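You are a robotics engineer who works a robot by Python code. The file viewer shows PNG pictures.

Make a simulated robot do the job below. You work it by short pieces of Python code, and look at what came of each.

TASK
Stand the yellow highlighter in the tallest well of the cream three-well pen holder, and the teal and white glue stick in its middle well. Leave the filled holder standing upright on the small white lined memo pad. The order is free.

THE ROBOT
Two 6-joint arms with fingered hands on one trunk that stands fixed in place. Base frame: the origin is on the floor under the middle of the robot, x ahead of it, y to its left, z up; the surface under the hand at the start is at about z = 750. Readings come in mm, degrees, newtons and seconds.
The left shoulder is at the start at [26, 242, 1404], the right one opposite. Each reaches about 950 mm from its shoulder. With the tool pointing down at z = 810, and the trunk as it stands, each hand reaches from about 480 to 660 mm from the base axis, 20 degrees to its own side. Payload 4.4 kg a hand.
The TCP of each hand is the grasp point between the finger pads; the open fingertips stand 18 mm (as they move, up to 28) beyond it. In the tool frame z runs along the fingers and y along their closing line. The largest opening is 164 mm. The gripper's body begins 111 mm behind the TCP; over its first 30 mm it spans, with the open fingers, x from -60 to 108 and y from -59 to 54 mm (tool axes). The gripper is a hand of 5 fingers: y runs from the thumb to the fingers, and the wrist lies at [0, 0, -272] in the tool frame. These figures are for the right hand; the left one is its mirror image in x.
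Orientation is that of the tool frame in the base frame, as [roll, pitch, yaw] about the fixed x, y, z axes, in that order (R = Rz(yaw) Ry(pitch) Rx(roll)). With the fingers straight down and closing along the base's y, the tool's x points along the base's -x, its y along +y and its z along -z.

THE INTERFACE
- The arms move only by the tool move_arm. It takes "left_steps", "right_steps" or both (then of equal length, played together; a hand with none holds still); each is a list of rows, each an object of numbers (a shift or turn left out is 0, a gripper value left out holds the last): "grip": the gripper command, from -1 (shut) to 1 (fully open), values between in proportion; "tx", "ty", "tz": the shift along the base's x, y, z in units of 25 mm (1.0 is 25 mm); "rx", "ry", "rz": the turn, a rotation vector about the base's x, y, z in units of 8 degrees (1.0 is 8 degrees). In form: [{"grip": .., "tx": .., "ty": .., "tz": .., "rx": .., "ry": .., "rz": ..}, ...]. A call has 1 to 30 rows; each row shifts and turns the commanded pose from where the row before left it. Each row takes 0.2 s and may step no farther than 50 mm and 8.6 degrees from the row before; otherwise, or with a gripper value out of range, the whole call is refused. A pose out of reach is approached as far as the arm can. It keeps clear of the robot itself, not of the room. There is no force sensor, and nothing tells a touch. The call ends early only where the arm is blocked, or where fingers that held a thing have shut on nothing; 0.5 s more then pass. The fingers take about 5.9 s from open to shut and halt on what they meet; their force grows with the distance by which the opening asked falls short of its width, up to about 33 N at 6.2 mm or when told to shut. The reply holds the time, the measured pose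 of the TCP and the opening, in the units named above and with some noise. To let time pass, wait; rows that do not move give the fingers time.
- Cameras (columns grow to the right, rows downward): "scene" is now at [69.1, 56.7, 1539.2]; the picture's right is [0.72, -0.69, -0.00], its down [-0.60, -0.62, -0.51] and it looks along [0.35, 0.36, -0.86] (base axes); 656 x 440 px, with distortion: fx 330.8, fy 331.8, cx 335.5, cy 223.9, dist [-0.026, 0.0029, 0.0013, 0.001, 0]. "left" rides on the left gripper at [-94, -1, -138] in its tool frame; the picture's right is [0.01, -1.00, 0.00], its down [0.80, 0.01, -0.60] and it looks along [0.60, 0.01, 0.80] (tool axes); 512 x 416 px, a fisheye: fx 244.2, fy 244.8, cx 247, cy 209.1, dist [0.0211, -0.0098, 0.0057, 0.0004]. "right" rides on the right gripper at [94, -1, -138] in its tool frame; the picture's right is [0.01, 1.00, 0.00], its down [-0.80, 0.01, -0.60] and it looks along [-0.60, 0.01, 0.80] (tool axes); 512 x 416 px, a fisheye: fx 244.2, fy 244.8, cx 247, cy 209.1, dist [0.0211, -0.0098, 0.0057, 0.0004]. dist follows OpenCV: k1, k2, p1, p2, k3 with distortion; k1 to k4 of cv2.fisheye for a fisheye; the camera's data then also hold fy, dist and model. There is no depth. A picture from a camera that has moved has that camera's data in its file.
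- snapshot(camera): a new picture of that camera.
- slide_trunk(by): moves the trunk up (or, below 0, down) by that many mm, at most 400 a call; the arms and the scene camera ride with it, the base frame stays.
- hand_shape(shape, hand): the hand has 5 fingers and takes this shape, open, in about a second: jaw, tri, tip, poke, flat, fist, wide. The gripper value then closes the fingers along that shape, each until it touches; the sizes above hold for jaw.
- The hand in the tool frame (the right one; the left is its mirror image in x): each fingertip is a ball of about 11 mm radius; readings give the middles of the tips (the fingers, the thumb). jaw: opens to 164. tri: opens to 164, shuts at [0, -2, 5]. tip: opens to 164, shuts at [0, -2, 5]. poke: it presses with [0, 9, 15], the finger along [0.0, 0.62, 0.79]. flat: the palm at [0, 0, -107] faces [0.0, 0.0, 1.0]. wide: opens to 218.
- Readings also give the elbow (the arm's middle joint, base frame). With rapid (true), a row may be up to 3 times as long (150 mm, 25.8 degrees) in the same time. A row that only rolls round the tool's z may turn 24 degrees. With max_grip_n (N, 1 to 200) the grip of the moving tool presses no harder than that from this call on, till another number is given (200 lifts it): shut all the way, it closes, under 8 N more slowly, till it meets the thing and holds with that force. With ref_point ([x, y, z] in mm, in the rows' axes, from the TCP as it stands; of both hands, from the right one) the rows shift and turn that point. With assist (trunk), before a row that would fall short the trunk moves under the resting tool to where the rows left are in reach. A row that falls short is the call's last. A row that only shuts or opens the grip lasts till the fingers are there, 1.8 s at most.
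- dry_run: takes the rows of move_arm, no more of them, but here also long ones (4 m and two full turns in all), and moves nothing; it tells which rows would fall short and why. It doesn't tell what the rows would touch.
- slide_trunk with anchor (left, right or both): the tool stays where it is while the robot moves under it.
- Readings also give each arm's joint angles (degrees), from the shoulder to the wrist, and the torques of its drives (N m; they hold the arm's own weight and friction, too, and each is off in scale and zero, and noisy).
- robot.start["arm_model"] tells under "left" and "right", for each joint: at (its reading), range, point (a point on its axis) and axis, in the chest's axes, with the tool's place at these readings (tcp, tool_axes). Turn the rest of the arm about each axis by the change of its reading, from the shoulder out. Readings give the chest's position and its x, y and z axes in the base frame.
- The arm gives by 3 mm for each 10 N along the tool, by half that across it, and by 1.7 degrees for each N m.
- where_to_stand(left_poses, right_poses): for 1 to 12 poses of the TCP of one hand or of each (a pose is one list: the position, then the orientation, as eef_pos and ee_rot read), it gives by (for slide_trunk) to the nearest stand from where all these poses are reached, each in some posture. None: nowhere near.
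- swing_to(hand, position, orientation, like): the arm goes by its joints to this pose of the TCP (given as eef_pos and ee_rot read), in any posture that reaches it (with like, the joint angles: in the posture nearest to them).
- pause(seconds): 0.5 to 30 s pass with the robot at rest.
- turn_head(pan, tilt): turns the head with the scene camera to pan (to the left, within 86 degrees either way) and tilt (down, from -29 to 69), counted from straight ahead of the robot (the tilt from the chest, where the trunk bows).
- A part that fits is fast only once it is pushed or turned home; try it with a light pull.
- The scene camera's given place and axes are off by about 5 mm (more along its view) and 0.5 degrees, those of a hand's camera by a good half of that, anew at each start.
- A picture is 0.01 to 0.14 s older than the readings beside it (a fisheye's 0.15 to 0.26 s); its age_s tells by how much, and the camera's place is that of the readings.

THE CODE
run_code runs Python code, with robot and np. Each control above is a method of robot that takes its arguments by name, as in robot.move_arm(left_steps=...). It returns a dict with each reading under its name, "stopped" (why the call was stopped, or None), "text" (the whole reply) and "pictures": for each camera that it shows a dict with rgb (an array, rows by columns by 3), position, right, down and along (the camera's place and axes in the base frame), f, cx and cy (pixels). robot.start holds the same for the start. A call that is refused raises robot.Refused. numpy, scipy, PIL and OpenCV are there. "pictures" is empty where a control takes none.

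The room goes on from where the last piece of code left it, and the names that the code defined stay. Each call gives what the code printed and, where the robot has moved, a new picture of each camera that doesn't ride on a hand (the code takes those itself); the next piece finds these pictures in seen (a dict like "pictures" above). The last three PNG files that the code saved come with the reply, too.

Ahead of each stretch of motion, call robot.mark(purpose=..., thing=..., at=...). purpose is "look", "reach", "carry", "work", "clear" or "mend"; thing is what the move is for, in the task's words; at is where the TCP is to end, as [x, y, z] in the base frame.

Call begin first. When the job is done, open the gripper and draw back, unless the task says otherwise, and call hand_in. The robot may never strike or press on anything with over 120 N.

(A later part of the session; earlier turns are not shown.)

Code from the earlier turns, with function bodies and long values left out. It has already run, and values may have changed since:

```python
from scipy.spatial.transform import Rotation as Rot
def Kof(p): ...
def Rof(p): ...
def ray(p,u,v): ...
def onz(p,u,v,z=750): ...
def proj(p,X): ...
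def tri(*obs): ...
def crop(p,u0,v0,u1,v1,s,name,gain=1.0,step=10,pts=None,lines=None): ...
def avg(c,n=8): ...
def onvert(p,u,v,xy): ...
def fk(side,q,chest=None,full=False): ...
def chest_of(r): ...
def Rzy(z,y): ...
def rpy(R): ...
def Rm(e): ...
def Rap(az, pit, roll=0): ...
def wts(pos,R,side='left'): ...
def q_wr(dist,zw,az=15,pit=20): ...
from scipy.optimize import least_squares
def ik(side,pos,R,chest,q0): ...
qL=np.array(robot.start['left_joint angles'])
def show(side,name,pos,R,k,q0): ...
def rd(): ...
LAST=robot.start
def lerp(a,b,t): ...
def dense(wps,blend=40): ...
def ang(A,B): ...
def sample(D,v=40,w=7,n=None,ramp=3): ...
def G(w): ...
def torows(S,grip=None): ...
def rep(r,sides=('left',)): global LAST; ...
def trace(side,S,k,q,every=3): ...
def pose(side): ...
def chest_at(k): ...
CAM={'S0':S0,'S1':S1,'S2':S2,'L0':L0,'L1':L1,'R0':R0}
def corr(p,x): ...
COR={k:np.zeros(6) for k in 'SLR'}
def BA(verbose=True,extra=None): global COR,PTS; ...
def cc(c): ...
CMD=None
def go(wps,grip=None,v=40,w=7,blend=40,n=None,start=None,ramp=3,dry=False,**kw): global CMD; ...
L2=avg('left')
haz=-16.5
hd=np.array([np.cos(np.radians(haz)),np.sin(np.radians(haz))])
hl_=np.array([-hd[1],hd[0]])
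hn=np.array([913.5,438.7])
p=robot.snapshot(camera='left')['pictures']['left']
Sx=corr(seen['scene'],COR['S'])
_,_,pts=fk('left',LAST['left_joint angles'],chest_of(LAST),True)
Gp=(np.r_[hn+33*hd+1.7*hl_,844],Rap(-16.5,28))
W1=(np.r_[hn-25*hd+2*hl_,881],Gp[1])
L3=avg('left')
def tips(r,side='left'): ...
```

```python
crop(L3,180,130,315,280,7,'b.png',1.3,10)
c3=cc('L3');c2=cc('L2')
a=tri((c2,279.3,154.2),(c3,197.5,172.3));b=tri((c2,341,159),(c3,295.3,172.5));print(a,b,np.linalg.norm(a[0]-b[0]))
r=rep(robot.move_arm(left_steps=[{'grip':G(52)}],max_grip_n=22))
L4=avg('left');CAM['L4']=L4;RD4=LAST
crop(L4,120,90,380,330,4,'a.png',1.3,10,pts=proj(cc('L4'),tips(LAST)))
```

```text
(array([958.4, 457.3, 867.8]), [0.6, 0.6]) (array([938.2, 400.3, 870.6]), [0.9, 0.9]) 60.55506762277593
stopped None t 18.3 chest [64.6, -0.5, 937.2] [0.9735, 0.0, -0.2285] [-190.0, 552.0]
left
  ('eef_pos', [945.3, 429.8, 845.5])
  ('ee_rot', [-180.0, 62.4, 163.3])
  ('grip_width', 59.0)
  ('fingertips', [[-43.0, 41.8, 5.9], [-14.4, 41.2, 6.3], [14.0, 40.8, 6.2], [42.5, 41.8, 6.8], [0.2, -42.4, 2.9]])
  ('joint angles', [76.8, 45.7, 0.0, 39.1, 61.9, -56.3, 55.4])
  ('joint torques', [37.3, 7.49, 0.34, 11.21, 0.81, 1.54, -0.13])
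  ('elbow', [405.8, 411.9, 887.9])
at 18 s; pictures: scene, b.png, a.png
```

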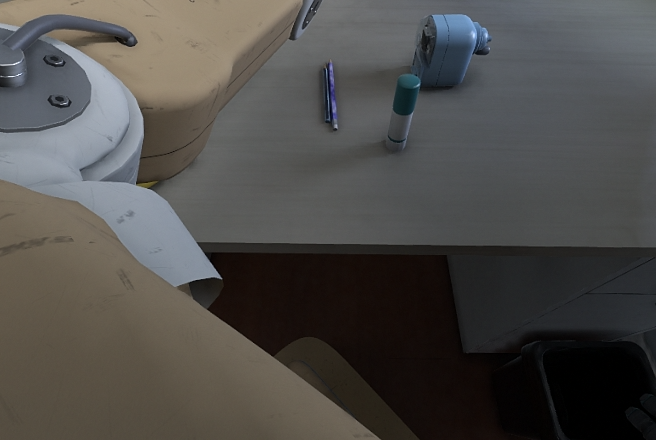

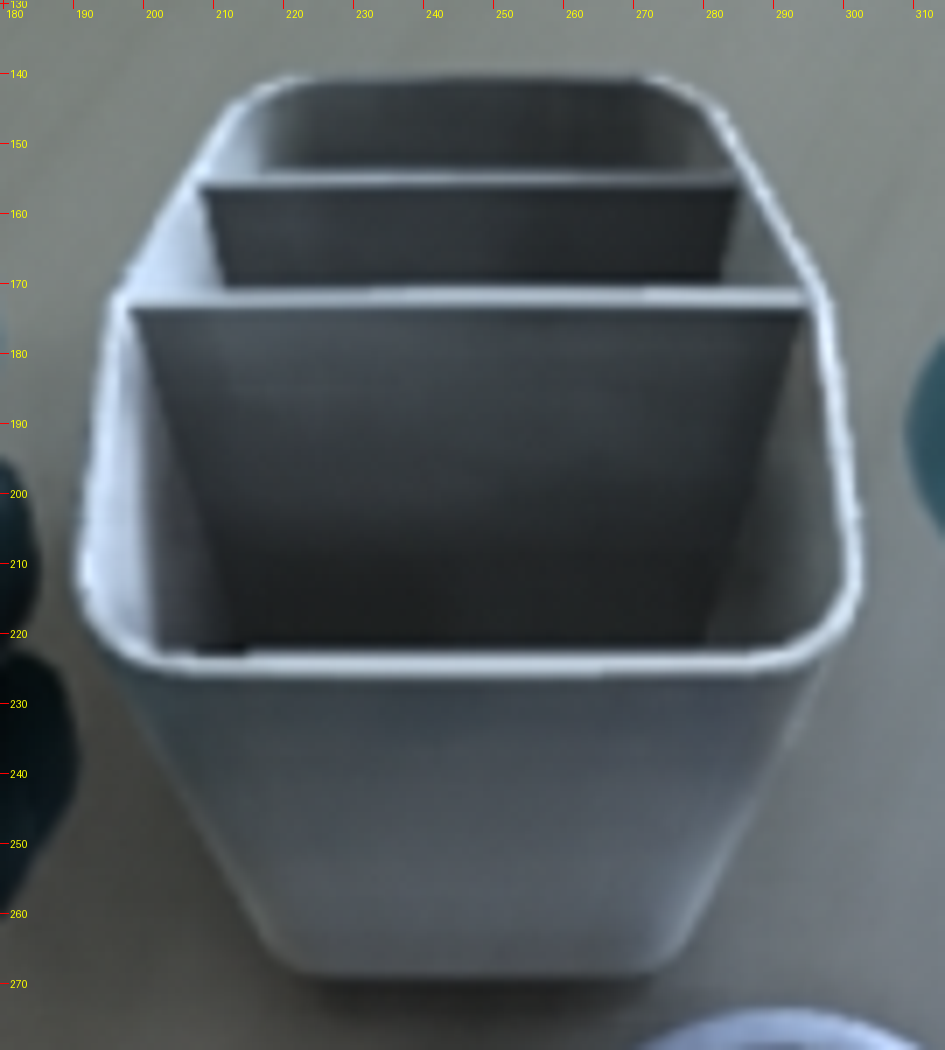

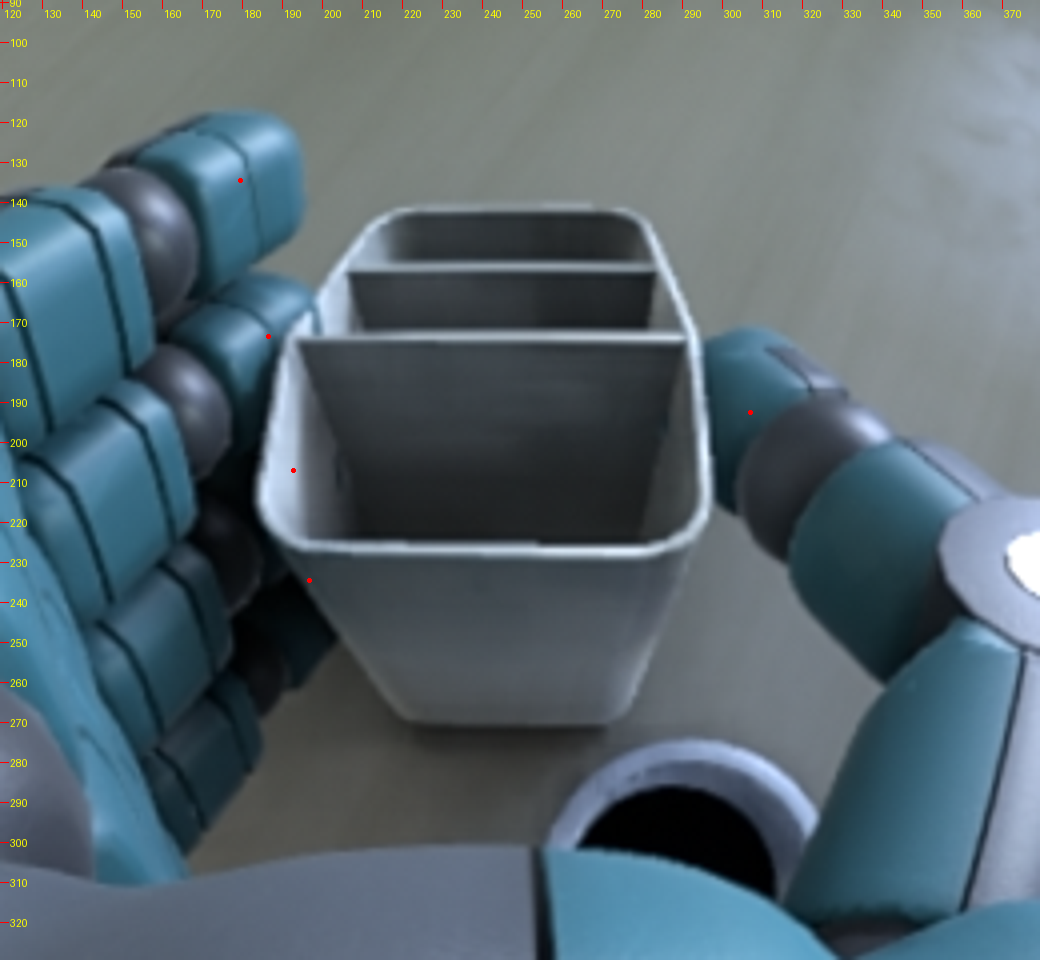

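```python
TW=1.6
def hlines(g):
    W,H,a1,a2,Ln,H3=g;w=W/2-TW/2;H2=H+(H3-H)*(a2-a1)/(Ln-a1)
    return {'near':([TW/2,-w,H],[TW/2,w,H]),'d1':([a1,-w,H],[a1,w,H]),'d2':([a2,-w,H2],[a2,w,H2]),'far':([Ln-TW/2,-w,H3],[Ln-TW/2,w,H3]),
     'lf':([0,w,H],[a1,w,H]),'rf':([0,-w,H],[a1,-w,H]),'ls':([a1,w,H],[Ln,w,H3]),'rs':([a1,-w,H],[Ln,-w,H3]),'bot':([0,-W/2,0],[0,W/2,0]),
     'botf':([Ln,-W/2,0],[Ln,W/2,0]),'botl':([0,W/2,0],[Ln,W/2,0]),'botr':([0,-W/2,0],[Ln,-W/2,0])}
def lres(c,obs,g,o,R):
    Ls=hlines(g);out=[]
    for k,uv in obs.items():
        a,b=[o+R@np.array(x) for x in Ls[k]];n=np.cross(a-c['position'],b-c['position']);n/=np.linalg.norm(n)
        out+=[c['f']*(ray(c,u,v)@n) for u,v in uv]
    return np.array(out)
O3={'near':[(210,224.2),(285,224)],'d1':[(205,171.9),(290,171.9)],'d2':[(212,155.2),(280,155)],'far':[(230,140),(268,140)],'lf':[(195.7,180),(192,207)],'rf':[(298,180),(301.2,207)],'ls':[(206.7,155.5)],'rs':[(286.6,155.3)],'bot':[(230,269.2),(265,269.2)]}
O2={'near':[(286,179),(320,182)],'d1':[(285,154.2),(335,158.3)],'d2':[(287,152),(312,154)],'far':[(285,148),(308,150)],'lf':[(279,160),(279,170)],'rf':[(343,163),(345,171)],'bot':[(285,246.5),(305,248)]}
O4={'near':[(200,226.2),(280,227.6)],'d1':[(200,173.2),(285,174)],'d2':[(212,156.2),(280,156.2)],'far':[(230,141),(268,141)],'lf':[(190.3,182),(185.2,208)],'rf':[(293.3,182),(296,210)],'ls':[(204.5,156.5)],'rs':[(284.7,156.5)],'bot':[(230,270.4),(265,270.7)]}
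Rz=lambda a:Rot.from_euler('z',a,degrees=True).as_matrix()
def f(x):
    o=np.r_[x[6:8],x[9]];return np.r_[lres(c3,O3,x[:6],o,Rz(x[8])),lres(c2,O2,x[:6],o,Rz(x[8]))*.5,(x[9]-750)/3]
s=least_squares(f,[63,120,35,68,102,70,913,439,-16.5,750]);print(s.x,s.fun);HG=s.x[:6];HP=(np.r_[s.x[6:8],s.x[9]],Rz(s.x[8]))
def fitH(c,obs,p0):
    s=least_squares(lambda x:lres(c,obs,HG,p0[0]+x[:3],Rot.from_rotvec(np.radians(x[3:])).as_matrix()@p0[1]),np.zeros(6))
    p=(p0[0]+s.x[:3],Rot.from_rotvec(np.radians(s.x[3:])).as_matrix()@p0[1]);print('fit',p[0],np.array(rpy(p[1])),'res',np.abs(s.fun).max().round(2));return p
HP4=fitH(cc('L4'),O4,HP)
def hdraw(c,p): return [proj(c,np.linspace(p[0]+p[1]@np.array(a),p[0]+p[1]@np.array(b),8)) for a,b in hlines(HG).values()]
def chest_at(k):
    x=np.interp(-k,[-87,0,200,300,400,465],[9,9,17.5,29,46.7,64]);p=np.radians(np.interp(-k,[-87,0,200,300,400,465],[.4,.4,2.4,5.1,9.3,13.2]))
    return (np.array([x,1.0,1402.5+k]),Rot.from_euler('y',p).as_matrix())
q0=np.array(LAST['left_joint angles'])
for A2 in ((np.array([680,490,945.]),Rap(-28,28)),(np.array([760,470,940.]),Rap(-22,28))):
    q=trace('left',sample(dense([Gp,(Gp[0]+[-3,1,85],Gp[1]),A2])),-465,q0)
    for k in (-350,-250,-150,-100,-65): q=show('left','anch',*A2,k,q)
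for k in (-150,-100,-65):
    for az in (-57,-48): show('left','place %d'%az,[331,560,854],Rap(az,28),k,[0,58,0,45,140,-85,-25])
    show('left','glue',[420,216,838],Rap(-30,90),k,qL);show('left','glue',[420,216,838],Rap(0,70),k,qL)
```

```text
[ 63.2 120.1  34.7  66.5 114.7  60.  915.4 439.1 -17.3 749.8] [-0.  -0.1  0.4  0.   0.1 -0.1  0.  -0.1  0.2 -0.5 -0.   0.1  0.1 -0.8  0.4  0.3 -0.1 -0.3 -0.5 -0.3 -0.4 -0.3  0.6  0.6  0.4  0.5  0.8  0.9 -0.3 -0.5 -0.1]
fit [914.5 442.  749.7] [ -0.6  -0.2 -18.6] res 0.87
 0 [945.6 431.  844. ] -465 [ 80.4  44.9   0.   30.5  62.9 -54.4  50.2] err 0.0 elbow [411.2 395.4 907.2] wrist [715.4 499.2 971.6]
 3 [934.9 433.6 917.7] -465 [ 85.5  47.6   0.   32.2  60.1 -60.8  54.2] err 0.0 elbow [411.7 400.1 941.7] wrist [ 705.1  503.3 1045.3]
 6 [827.7 457.3 936. ] -465 [ 64.9  61.8   0.   64.5  76.1 -68.6  66.3] err 0.0 elbow [331.2 493.9 890. ] wrist [ 604.4  545.5 1063.7]
 9 [716.9 481.8 942.7] -465 [ 41.5  84.4   0.   80.7 106.5 -58.5  64.7] err 0.0 elbow [205.  571.3 932.4] wrist [ 501.9  588.6 1070.4]
11 [680. 490. 945.] -465 [ 26.   98.5   0.   83.8 129.2 -48.3  54.4] err 0.0 elbow [150.1 580.4 995.8] wrist [ 468.   602.8 1072.6]
anch -350 [ 24.2  77.8   0.   83.  108.9 -50.5  54.4] err 0.0 elbow [150.6 574.3 996. ] wrist [ 468.   602.8 1072.6]
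anch -250 [ 20.9  64.4   0.   77.9 101.  -50.5  46.5] err 0.0 elbow [ 148.7  548.4 1022.7] wrist [ 468.   602.8 1072.6]
anch -150 [ 19.5  53.6   0.   68.5  98.8 -49.7  33.8] err 0.0 elbow [ 152.4  514.3 1068.8] wrist [ 468.   602.8 1072.6]
anch -100 [ 20.   48.9   0.   61.7  99.7 -49.3  25.6] err 0.0 elbow [ 159.3  495.8 1099.3] wrist [ 468.   602.8 1072.6]
anch -65 [ 21.   45.8   0.   55.5 101.1 -49.3  18.8] err 0.0 elbow [ 167.7  482.  1124.1] wrist [ 468.   602.8 1072.6]
 0 [945.6 431.  844. ] -465 [ 80.4  44.9   0.   30.5  62.9 -54.4  50.2] err 0.0 elbow [411.2 395.4 907.2] wrist [715.4 499.2 971.6]
 3 [936.  433.3 916.2] -465 [ 85.6  47.5   0.   31.9  59.9 -60.5  54.2] err 0.0 elbow [412.2 399.2 941.5] wrist [ 706.1  502.4 1043.8]
 6 [832.2 455.  935.7] -465 [ 64.9  61.    0.   65.6  73.5 -68.   68.9] err 0.0 elbow [333.5 491.2 887.2] wrist [ 606.3  536.5 1063.3]
 9 [760. 470. 940.] -465 [ 50.9  74.4   0.   78.6  89.3 -63.1  72.4] err 0.0 elbow [255.7 547.5 900.5] wrist [ 537.4  560.  1067.7]
anch -350 [ 39.9  62.4   0.   75.7  83.5 -57.   64.6] err 0.0 elbow [234.4 526.6 947.2] wrist [ 537.4  560.  1067.7]
anch -250 [ 34.   52.9   0.   69.1  81.4 -52.1  54.1] err 0.0 elbow [223.1 499.1 997.1] wrist [ 537.4  560.  1067.6]
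anch -150 [ 31.7  44.7   0.   57.8  84.1 -47.2  39. ] err 0.0 elbow [ 223.   467.5 1062. ] wrist [ 537.4  560.  1067.6]
anch -100 [ 32.3  41.2   0.   49.3  88.  -45.1  28.8] err 0.0 elbow [ 230.5  450.3 1102.2] wrist [ 537.4  560.  1067.6]
anch -65 [ 34.   38.8   0.   41.   92.4 -44.1  19.5] err 0.0 elbow [ 241.4  436.8 1135.9] wrist [ 537.4  560.  1067.6]
place -57 -150 [-16.9  68.1   0.   60.5 144.  -80.7 -24. ] err 0.0 elbow [ -19.   565.4 1126.4] wrist [200.3 761.4 981.6]
place -48 -150 [-26.5  70.7   0.   70.  153.9 -67.4 -24. ] err 0.0 elbow [ -52.7  568.4 1151.2] wrist [170.4 738.5 981.6]
glue -150 [   7.5   -9.     0.   118.6  -13.4 -115.    55.8] err 64.0 elbow [ 91.9 181.  909.6] wrist [ 379.5  189.2 1066.6]
glue -150 [   2.2   -6.4    0.   130.6   -6.5 -110.9   86.2] err 0.0 elbow [ 60.8 198.9 903. ] wrist [ 327.   216.1 1093.5]
place -57 -100 [ -9.9  60.9   0.   50.4 135.3 -84.9 -26.9] err 0.0 elbow [   3.5  547.2 1132.8] wrist [200.3 761.4 981.6]
place -48 -100 [-19.4  62.5   0.   61.3 144.1 -71.7 -24.3] err 0.0 elbow [ -39.6  550.1 1148.6] wrist [170.4 738.5 981.6]
glue -100 [   9.3   -0.9    0.   110.9   -0.7 -115.    62.6] err 29.0 elbow [106.  230.1 958.5] wrist [ 406.6  216.1 1088.7]
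glue -100 [  -2.7   -7.9    0.   124.7   -6.8 -100.9   84.9] err 0.0 elbow [ 32.1 190.6 952.7] wrist [ 327.   216.1 1093.5]
place -57 -65 [ -4.1  56.4   0.   40.3 129.4 -88.5 -31.1] err 0.0 elbow [  29.8  533.1 1143.6] wrist [200.3 761.4 981.6]
place -48 -65 [-14.4  57.6   0.   53.4 138.6 -75.1 -26.5] err 0.0 elbow [ -22.2  536.3 1153.3] wrist [170.4 738.5 981.6]
glue -65 [  10.    -0.5    0.   106.5   -0.  -115.    63. ] err 3.4 elbow [111.  232.4 995.1] wrist [ 418.6  216.1 1107.4]
glue -65 [ -5.2  -8.2   0.  120.1  -6.5 -94.2  84.6] err 0.0 elbow [ 17.8 188.9 987.9] wrist [ 327.   216.1 1093.5]
at 18 s; pictures: none, as the robot has not moved
```

```python
robot.mark(purpose='carry',thing='cream three-well pen holder',at=[332,560,855])
A2=(np.array([690,490,945.]),Rap(-27,28))
go([(Gp[0]+[-3,1,88],Gp[1]),A2],start=CMD,v=32,blend=35)
L5=avg('left');CAM['L5']=L5;RD5=LAST
crop(L5,120,90,380,330,4,'a.png',1.3,10,pts=[p for v in O4.values() for p in v])
```

```text
stopped None t 21.4 chest [63.0, -0.6, 937.1] [0.974, -0.0005, -0.2266] [-190.0, 552.0]
left
  ('eef_pos', [691.1, 489.2, 945.1])
  ('ee_rot', [-179.9, 62.5, 152.6])
  ('grip_width', 59.0)
  ('fingertips', [[-43.0, 41.8, 5.9], [-14.4, 41.2, 6.3], [14.0, 40.8, 6.2], [42.5, 41.8, 6.8], [0.2, -42.4, 2.9]])
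  ('joint angles', [27.7, 98.1, 0.0, 85.2, 126.4, -47.8, 57.4])
  ('joint torques', [19.17, 12.66, 0.12, -2.15, 0.66, 1.7, -0.1])
  ('elbow', [155.4, 588.1, 991.4])
aim [690. 490. 945.] [180.  62. 153.]
at 21 s; pictures: scene, a.png
```

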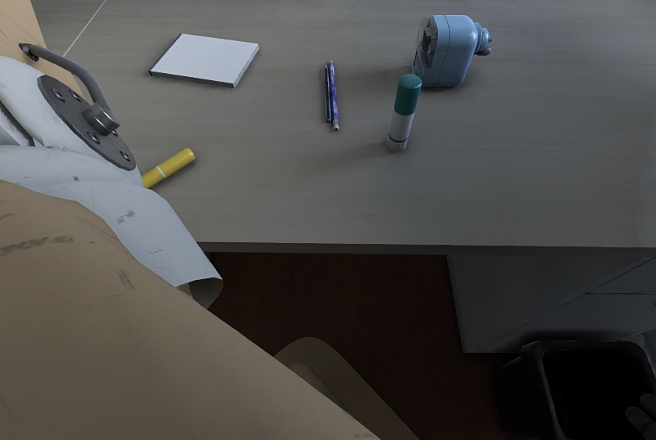

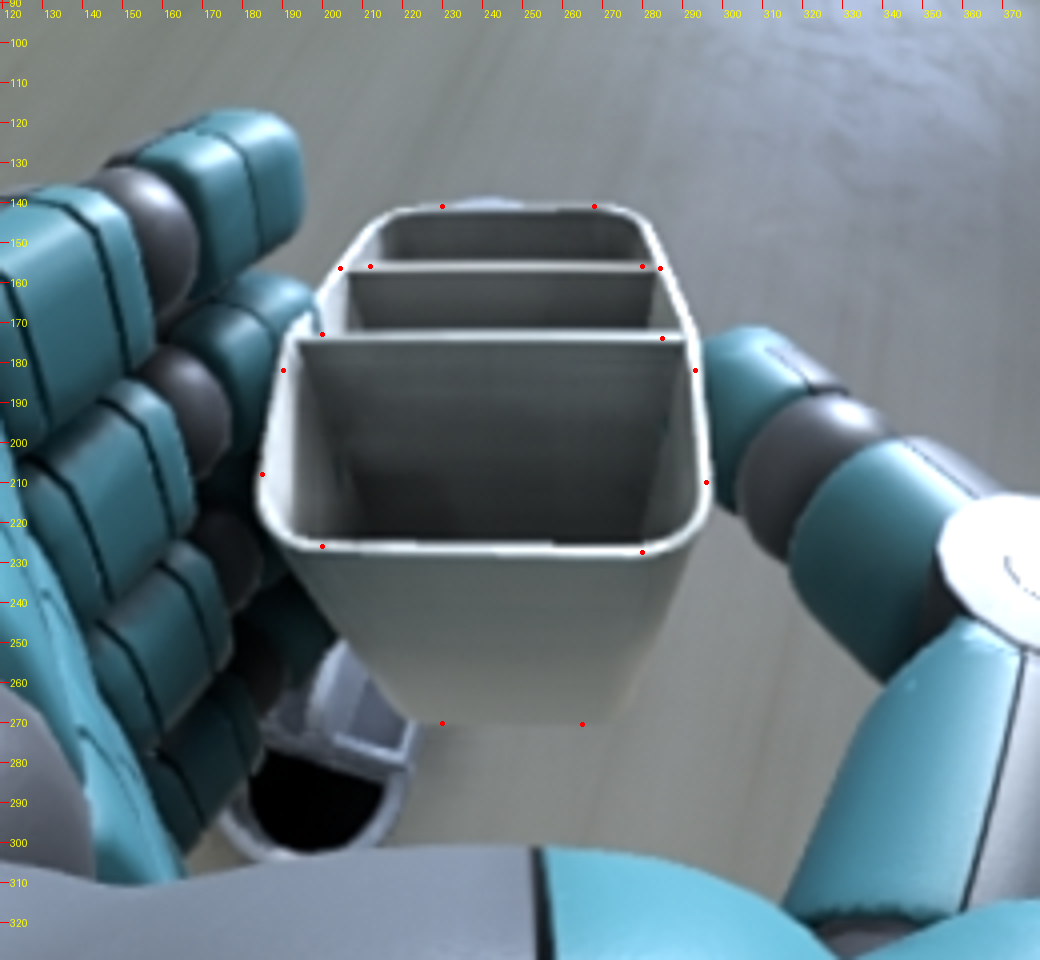

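```python
r=rep(robot.slide_trunk(by=400,anchor='left'),('left','right'))
S4=avg('scene',12);CAM['S4']=S4;RD6=LAST
def tp(r): return np.array(r['left_eef_pos'],float),Rm(r['left_ee_rot'])
t4=tp(RD4);HT=(t4[1].T@(HP4[0]-t4[0]),t4[1].T@HP4[1])
def comp(a,b): return a[0]+a[1]@b[0],a[1]@b[1]
def inv(a): return -a[1].T@a[0],a[1].T
hp=comp(tp(LAST),HT);ls=hdraw(cc('S4'),hp);m=np.concatenate(ls).mean(0).astype(int)
crop(S4,m[0]-45,m[1]-40,m[0]+45,m[1]+40,11,'a.png',1.2,5,lines=ls)
crop(S4,m[0]-45,m[1]-40,m[0]+45,m[1]+40,11,'b.png',1.2,5)
crop(S4,240,170,450,300,5,'c.png',1.3,pts=proj(cc('S4'),[PTS[n] for n in PTS]))
```

```text
stopped None t 27.7 chest [8.4, 1.4, 1337.7] [0.9999, 0.0, -0.0102] [-590.0, 152.0]
left
  ('eef_pos', [688.4, 489.7, 946.0])
  ('ee_rot', [180.0, 62.4, 152.6])
  ('grip_width', 59.0)
  ('fingertips', [[-43.0, 41.8, 5.9], [-14.4, 41.2, 6.3], [14.0, 40.8, 6.2], [42.5, 41.8, 6.8], [-0.7, -42.7, 2.8]])
  ('joint angles', [20.5, 45.5, 0.0, 57.5, 99.6, -48.1, 20.9])
  ('joint torques', [24.41, 10.37, 0.55, 9.38, 1.2, 0.83, -0.24])
  ('elbow', [165.6, 484.3, 1122.7])
right
  ('eef_pos', [493.5, -355.1, 946.0])
  ('ee_rot', [179.7, 34.6, 179.9])
  ('grip_width', 163.9)
  ('fingertips', [[43.4, 92.7, 6.5], [13.6, 93.7, 7.0], [-14.0, 93.3, 6.4], [-42.9, 92.9, 7.4], [0.2, -95.5, 3.7]])
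  ('joint angles', [-1.2, 35.7, 0.0, 124.4, 28.7, -83.0, -70.8])
  ('joint torques', [12.98, 7.65, -0.83, 7.87, -0.06, 1.78, 0.05])
  ('elbow', [45.4, -448.8, 1048.4])
at 28 s; pictures: scene, a.png, b.png, c.png
```

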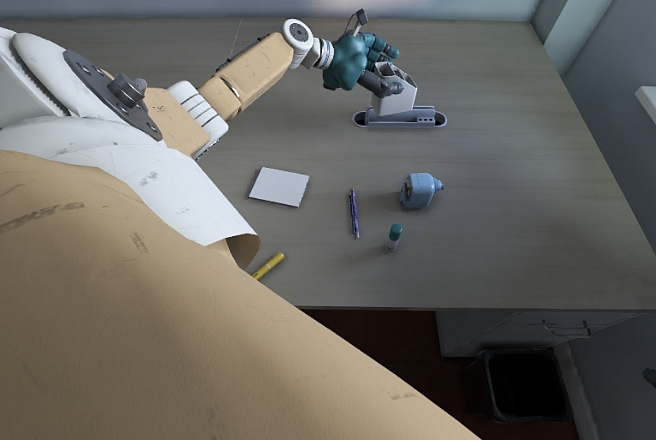

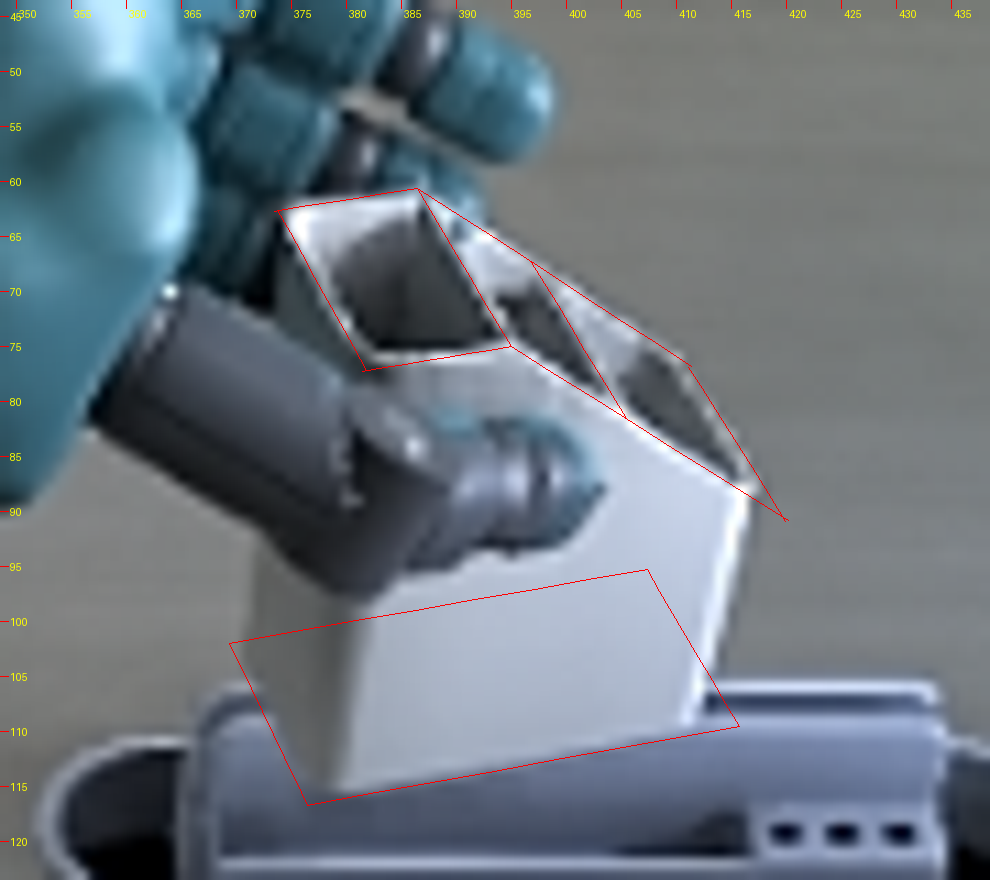

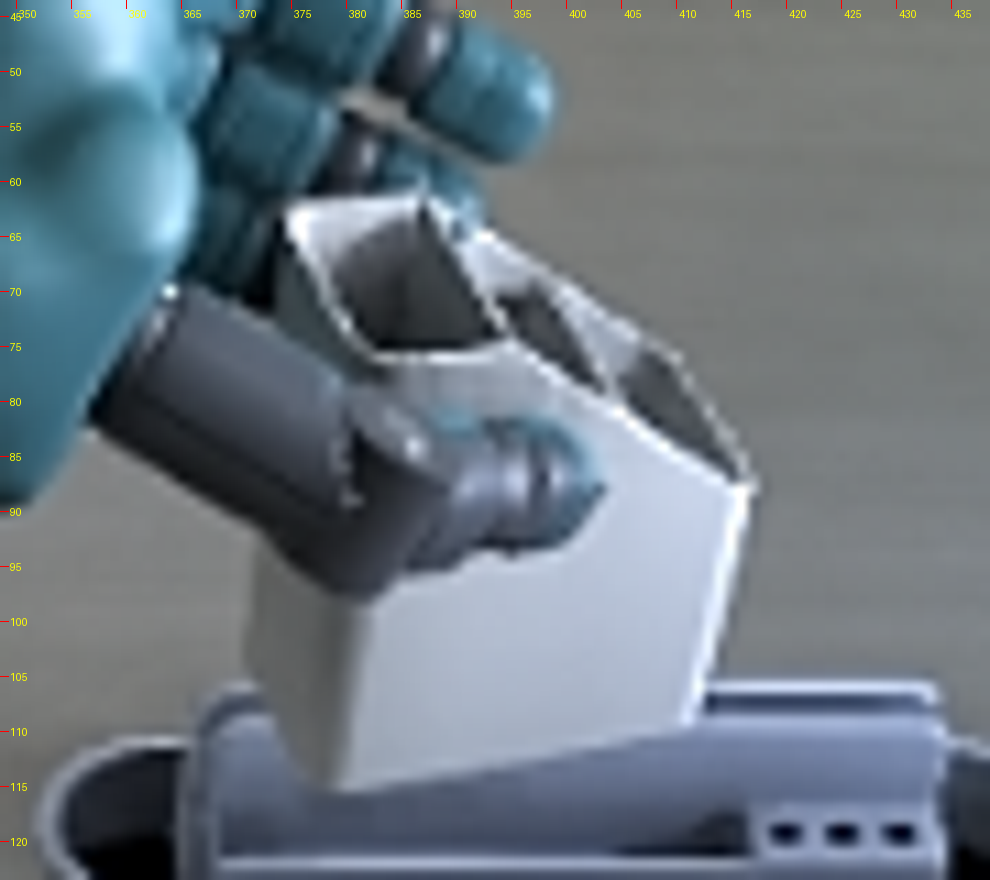

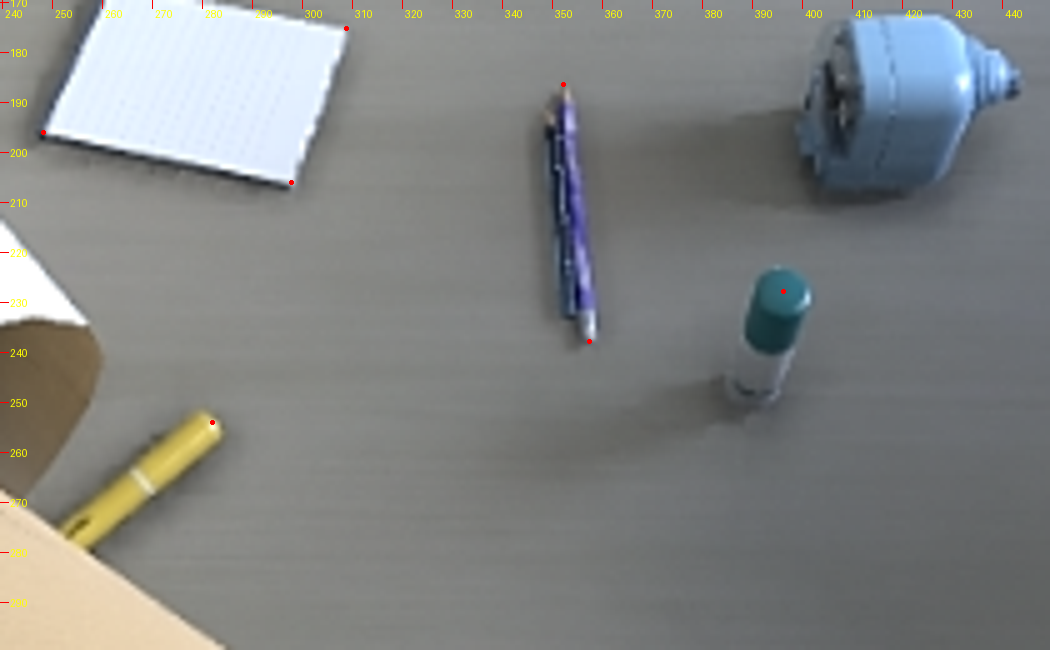

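```python
HG=np.array([63.2,120.1,34.7,66.5,110.,63.5])
paz=-57.2;pc=np.array([340.,547.]);pd=np.array([np.cos(np.radians(paz)),np.sin(np.radians(paz))])
Hgoal=(np.r_[pc-55*pd,758.4],Rz(paz));Tg=comp(Hgoal,inv(HT));print(Tg[0],rpy(Tg[1]))
robot.mark(purpose='carry',thing='cream three-well pen holder',at=Tg[0].tolist())
go([(Tg[0]+[0,0,58],Tg[1]),(Tg[0]+[0,0,12],Tg[1])],v=34,blend=40)
L6=avg('left');CAM['L6']=L6;RD7=LAST;S5=avg('scene',12);CAM['S5']=S5
padp=[PTS[n] for n in ('padA','padB','padC','padD')]
crop(L6,120,90,380,330,4,'a.png',1.1,10,pts=[p for v in O4.values() for p in v]+list(proj(cc('L6'),padp)))
hp=comp(tp(LAST),HT);ls=hdraw(cc('S5'),hp);m=np.concatenate(ls).mean(0).astype(int)
crop(S5,m[0]-45,m[1]-40,m[0]+45,m[1]+50,11,'b.png',1.2,5,lines=ls)
```

```text
[326.  563.7 854.1] [178.6434366861029, 62.212804187603766, 123.49898506866523]
stopped None t 31.4 chest [5.2, 3.4, 1337.1] [1.0, 0.0, -0.0082] [-590.0, 152.0]
left
  ('eef_pos', [327.6, 563.8, 865.3])
  ('ee_rot', [178.2, 62.3, 123.3])
  ('grip_width', 59.0)
  ('fingertips', [[-43.0, 41.8, 5.9], [-14.4, 41.2, 6.3], [14.0, 40.8, 6.2], [42.5, 41.8, 6.8], [-0.7, -42.7, 2.8]])
  ('joint angles', [-11.2, 59.0, 0.0, 49.9, 135.3, -82.8, -29.1])
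  ('joint torques', [5.88, 12.84, 0.66, 2.83, 1.49, -0.81, -0.1])
  ('elbow', [-2.6, 547.8, 1156.6])
aim [326.  563.7 866.1] [178.6  62.2 123.5]
at 31 s; pictures: scene, a.png, b.png
```

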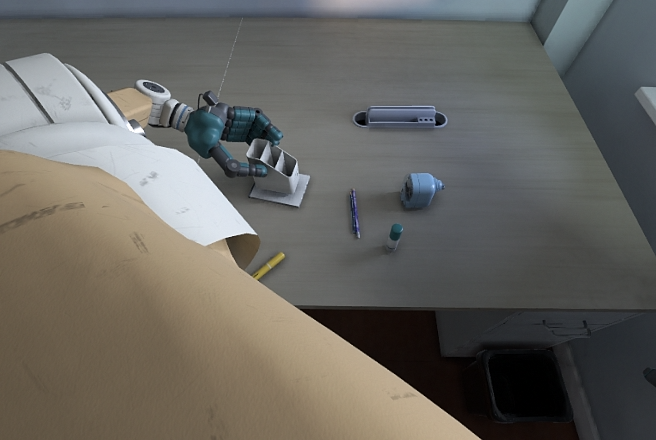

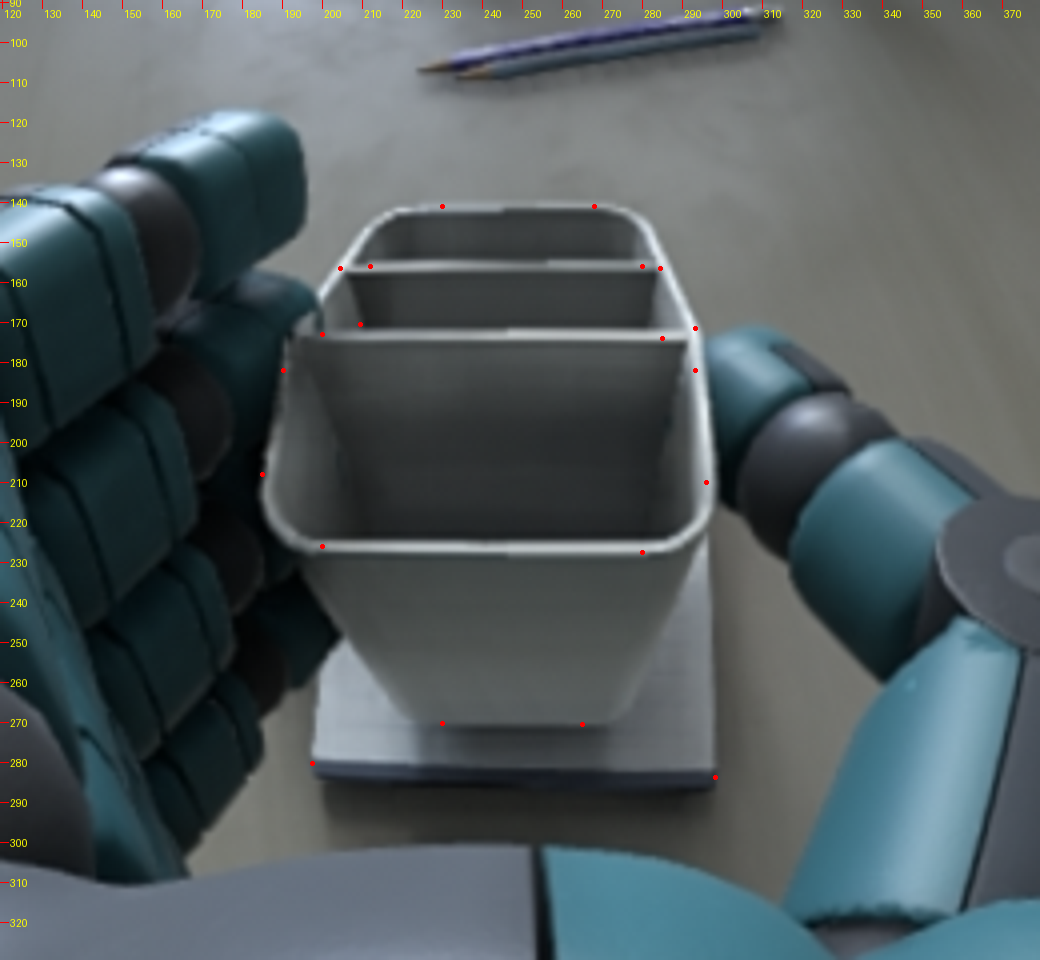

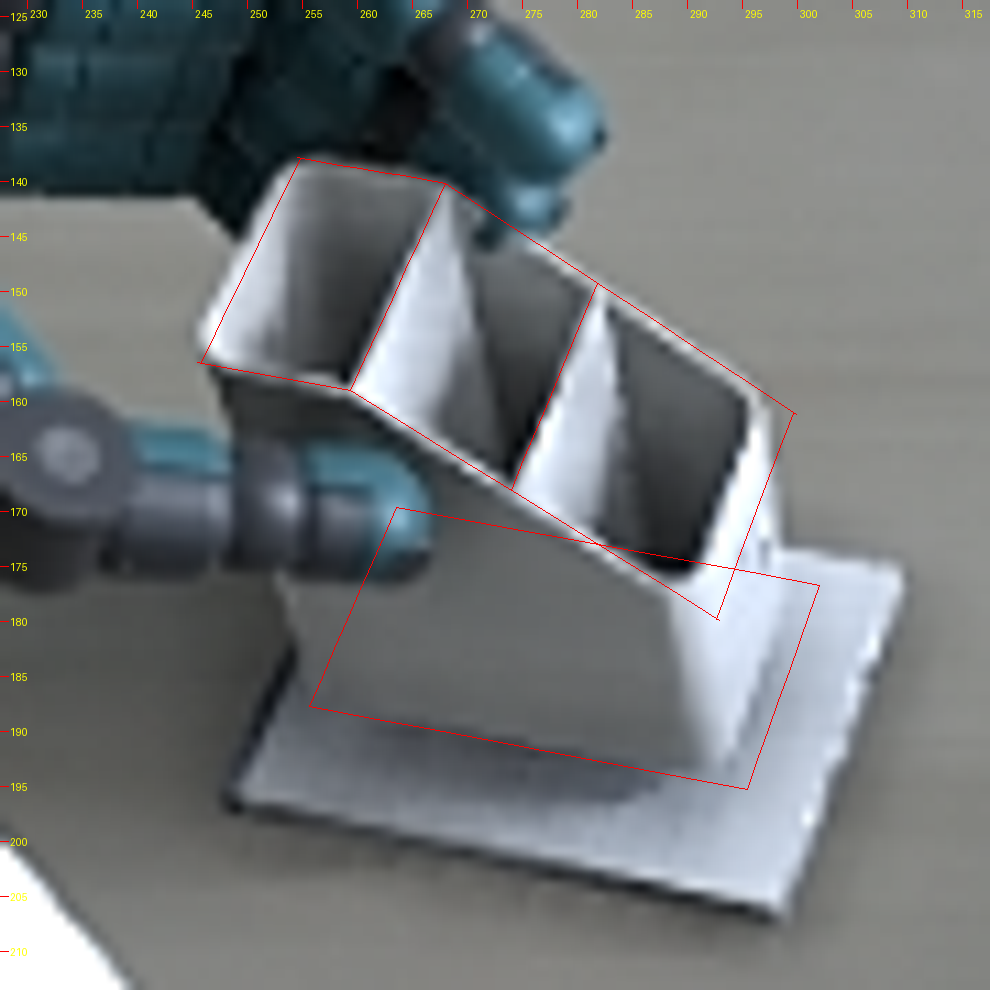

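```python
HG=np.array([63.2,120.1,34.7,68.,103.,69.])
Tp=(Tg[0]+np.r_[3*pd,-0.8],Tg[1])
go([Tp],start=CMD,v=5)
L7=avg('left',4);CAM['L7']=L7
robot.mark(purpose='clear',thing='cream three-well pen holder',at=(Tp[0]+[0,0,110]).tolist())
r=rep(robot.move_arm(left_steps=[{'grip':G(88)}]))
L8=avg('left');CAM['L8']=L8;RD8=LAST;S6=avg('scene',12);CAM['S6']=S6
crop(L7,175,130,310,300,6,'a.png',1.2,10,pts=[p for v in O4.values() for p in v])
crop(L8,175,130,310,300,6,'b.png',1.2,10)
crop(S6,235,130,315,215,12,'c.png',1.2,5)
```

```text
stopped None t 32.7 chest [5.0, 3.0, 1337.2] [1.0, 0.0, -0.0081] [-590.0, 152.0]
left
  ('eef_pos', [329.7, 560.1, 854.4])
  ('ee_rot', [178.1, 62.2, 123.0])
  ('grip_width', 59.0)
  ('fingertips', [[-43.0, 41.8, 5.9], [-14.4, 41.2, 6.3], [14.0, 40.8, 6.2], [42.5, 41.8, 6.8], [-0.7, -42.7, 2.8]])
  ('joint angles', [-9.8, 57.5, 0.0, 48.0, 133.7, -83.2, -29.9])
  ('joint torques', [4.27, 12.26, 0.43, 2.5, 1.14, -0.6, -0.13])
  ('elbow', [0.1, 537.0, 1147.7])
aim [327.6 561.2 853.3] [178.6  62.2 123.5]
stopped None t 34.0 chest [5.2, 3.2, 1337.1] [1.0, 0.0, -0.0082] [-590.0, 152.0]
left
  ('eef_pos', [329.7, 559.7, 853.2])
  ('ee_rot', [178.2, 62.2, 123.3])
  ('grip_width', 86.2)
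  ('fingertips', [[-43.2, 55.0, 6.3], [-13.3, 54.6, 5.5], [14.5, 54.8, 6.1], [43.0, 54.8, 6.8], [-0.2, -56.4, 3.5]])
  ('joint angles', [-9.7, 57.4, 0.0, 47.8, 133.5, -83.2, -29.9])
  ('joint torques', [5.87, 13.53, 0.32, 3.01, 1.44, -0.86, -0.19])
  ('elbow', [2.5, 538.4, 1148.0])
at 34 s; pictures: scene, a.png, b.png, c.png
```

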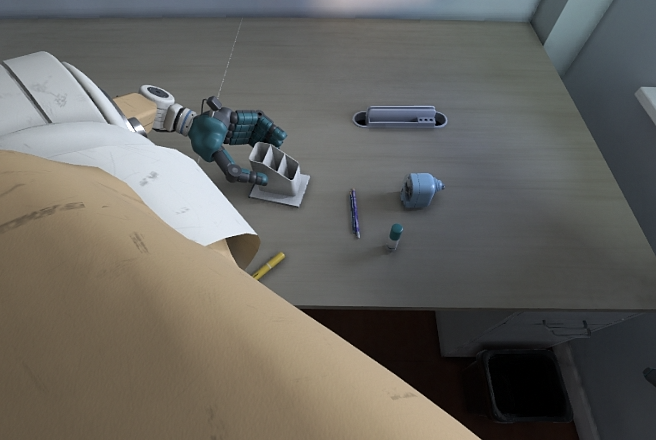

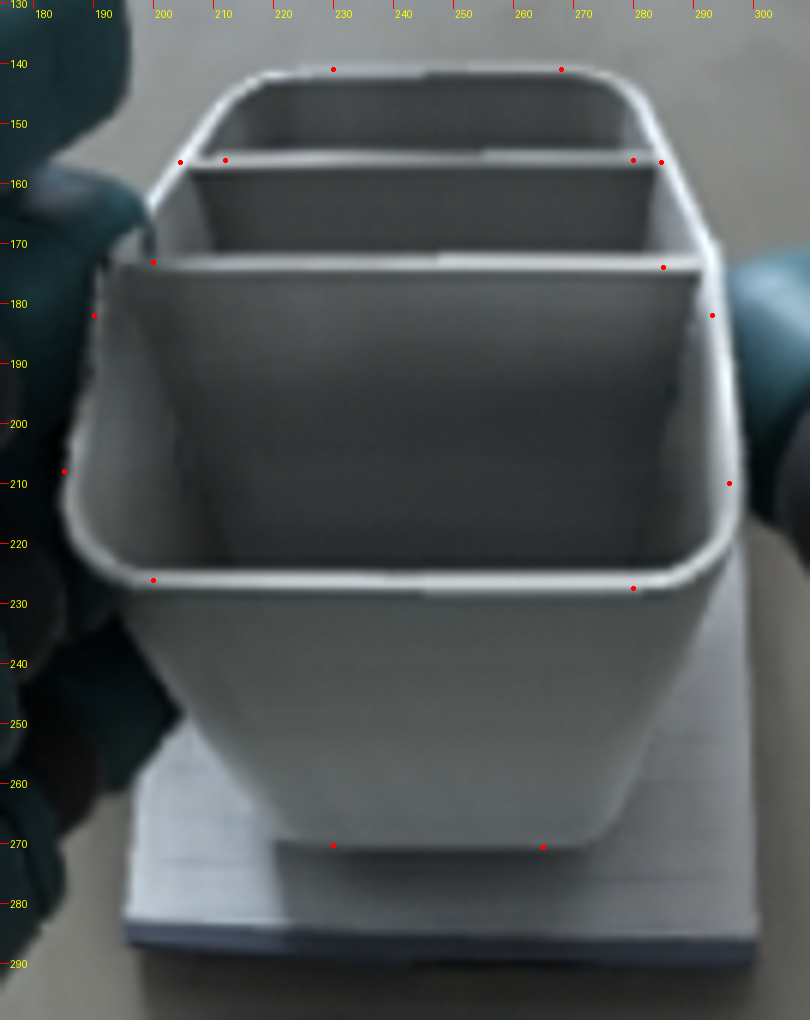

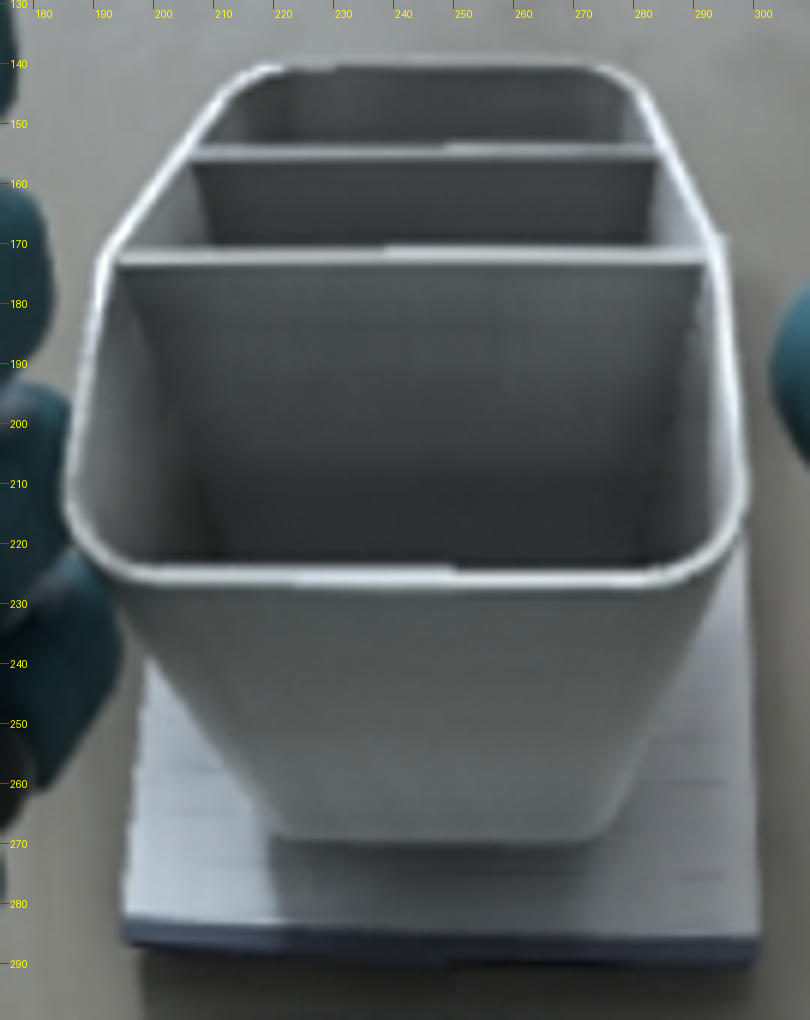

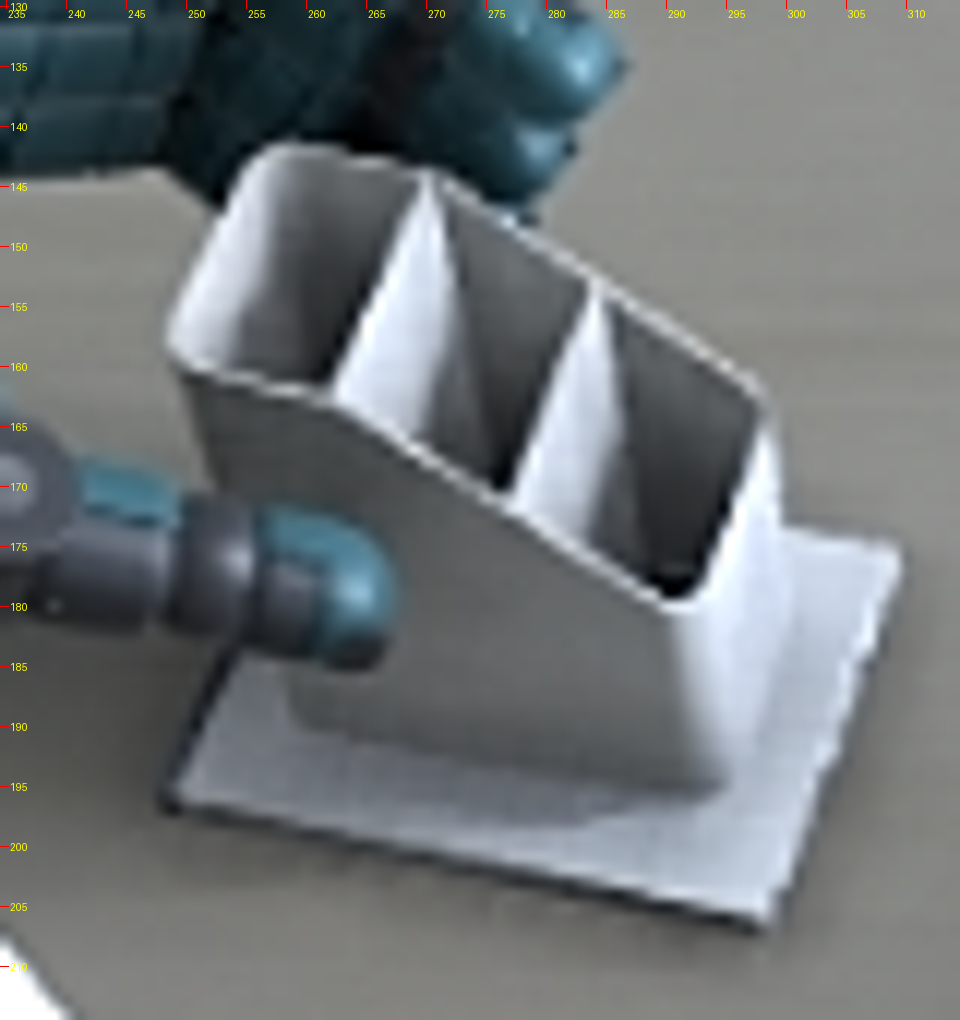

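```python
O8={'near':[(205,225.1),(280,226)],'d1':[(200,172.3),(285,171.9)],'d2':[(212,155.2),(280,154.6)],'far':[(230,140.2),(268,139.9)],'lf':[(190.5,182),(186.4,208)],'rf':[(295.3,182),(298,208)],'ls':[(204.6,155.5)],'rs':[(285.7,155)],'bot':[(230,269.4),(265,269.9)]}
OS6={'near':[(249.8,155),(254.3,145.5)],'d1':[(263.2,160.5),(269,147)],'d2':[(277.6,170.3),(283.2,155.5)],'far':[(293.7,176),(297.8,165)],'rf':[(253,160.5),(260,162)],'rs':[(270,167.3),(286,177.2)],'lf':[(262,141.8),(268,143.3)],'ls':[(280,150),(294,159)],'botr':[(265,191.2),(288,195.2)]}
c8=cc('L8');cs6=cc('S6')
def f(x):
    o=np.r_[x[6:8],x[9]];o2=np.r_[x[10:12],x[13]]
    return np.r_[lres(c3,O3,x[:6],o,Rz(x[8])),lres(c2,O2,x[:6],o,Rz(x[8]))*.5,(x[9]-750)/3,lres(c8,O8,x[:6],o2,Rz(x[12])),lres(cs6,OS6,x[:6],o2+x[14:17],Rz(x[12])),x[14:17]/3,(x[13]-x[9]-8.6)/2]
s=least_squares(f,[63,120,35,68,102,70,913,439,-16.5,750,313,590,-57,758.5,0,0,0]);print(s.x,np.abs(s.fun).max());HG=s.x[:6];HP=(np.r_[s.x[10:12],s.x[13]],Rz(s.x[12]))
Up=(np.array([338,547,965.]),Rap(-57,48))
go([(pose('left')[0]+[0,0,40],Rap(-57.5,33)),Up],v=30,grip=110)
r=rep(robot.hand_shape(shape='tri',hand='left'))
L9=avg('left');CAM['L9']=L9
crop(L9,0,0,512,416,2,'a.png',1.2,50)
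ls=hdraw(cc('L9'),HP);m=np.concatenate(ls).mean(0).astype(int)
crop(L9,m[0]-65,m[1]-70,m[0]+65,m[1]+60,7,'b.png',1.4,10,lines=ls)
```

```text
[ 63.4 118.4  34.9  66.5 106.1  67.1 915.4 439.1 -17.3 751.  313.6 589.2 -56.3 760.2  -0.3   1.1   0.3] 1.2699025762309013
stopped None t 36.2 chest [5.3, 3.2, 1337.2] [1.0, -0.0001, -0.0083] [-590.0, 152.0]
left
  ('eef_pos', [336.4, 549.9, 963.6])
  ('ee_rot', [-179.8, 42.2, 123.1])
  ('grip_width', 109.0)
  ('fingertips', [[-43.2, 66.2, 6.6], [-14.0, 66.5, 5.8], [14.6, 65.3, 5.8], [42.9, 66.0, 6.9], [0.0, -69.3, 3.9]])
  ('joint angles', [-34.0, 89.6, 0.0, 86.1, 146.4, -55.8, -12.2])
  ('joint torques', [5.51, 10.27, 0.51, -0.67, 1.04, -0.15, -0.17])
  ('elbow', [-23.4, 597.1, 1342.6])
aim [338. 547. 965.] [180.  42. 123.]
stopped None t 37.1 chest [5.3, 3.3, 1337.1] [1.0, 0.0, -0.0082] [-590.0, 152.0]
left
  ('eef_pos', [336.4, 550.0, 963.5])
  ('ee_rot', [-179.8, 42.2, 123.1])
  ('grip_width', 161.2)
  ('fingertips', [[-42.5, 89.9, 7.2], [-14.6, 90.3, 7.1], [14.0, 90.2, 7.0], [42.6, 90.8, 6.9], [0.4, -92.8, 3.1]])
  ('joint angles', [-33.9, 89.6, 0.0, 86.0, 146.3, -55.9, -12.2])
  ('joint torques', [5.55, 10.36, 0.23, -0.8, 1.01, -0.22, -0.17])
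  ('elbow', [-26.0, 594.3, 1339.5])
at 37 s; pictures: scene, a.png, b.png
```

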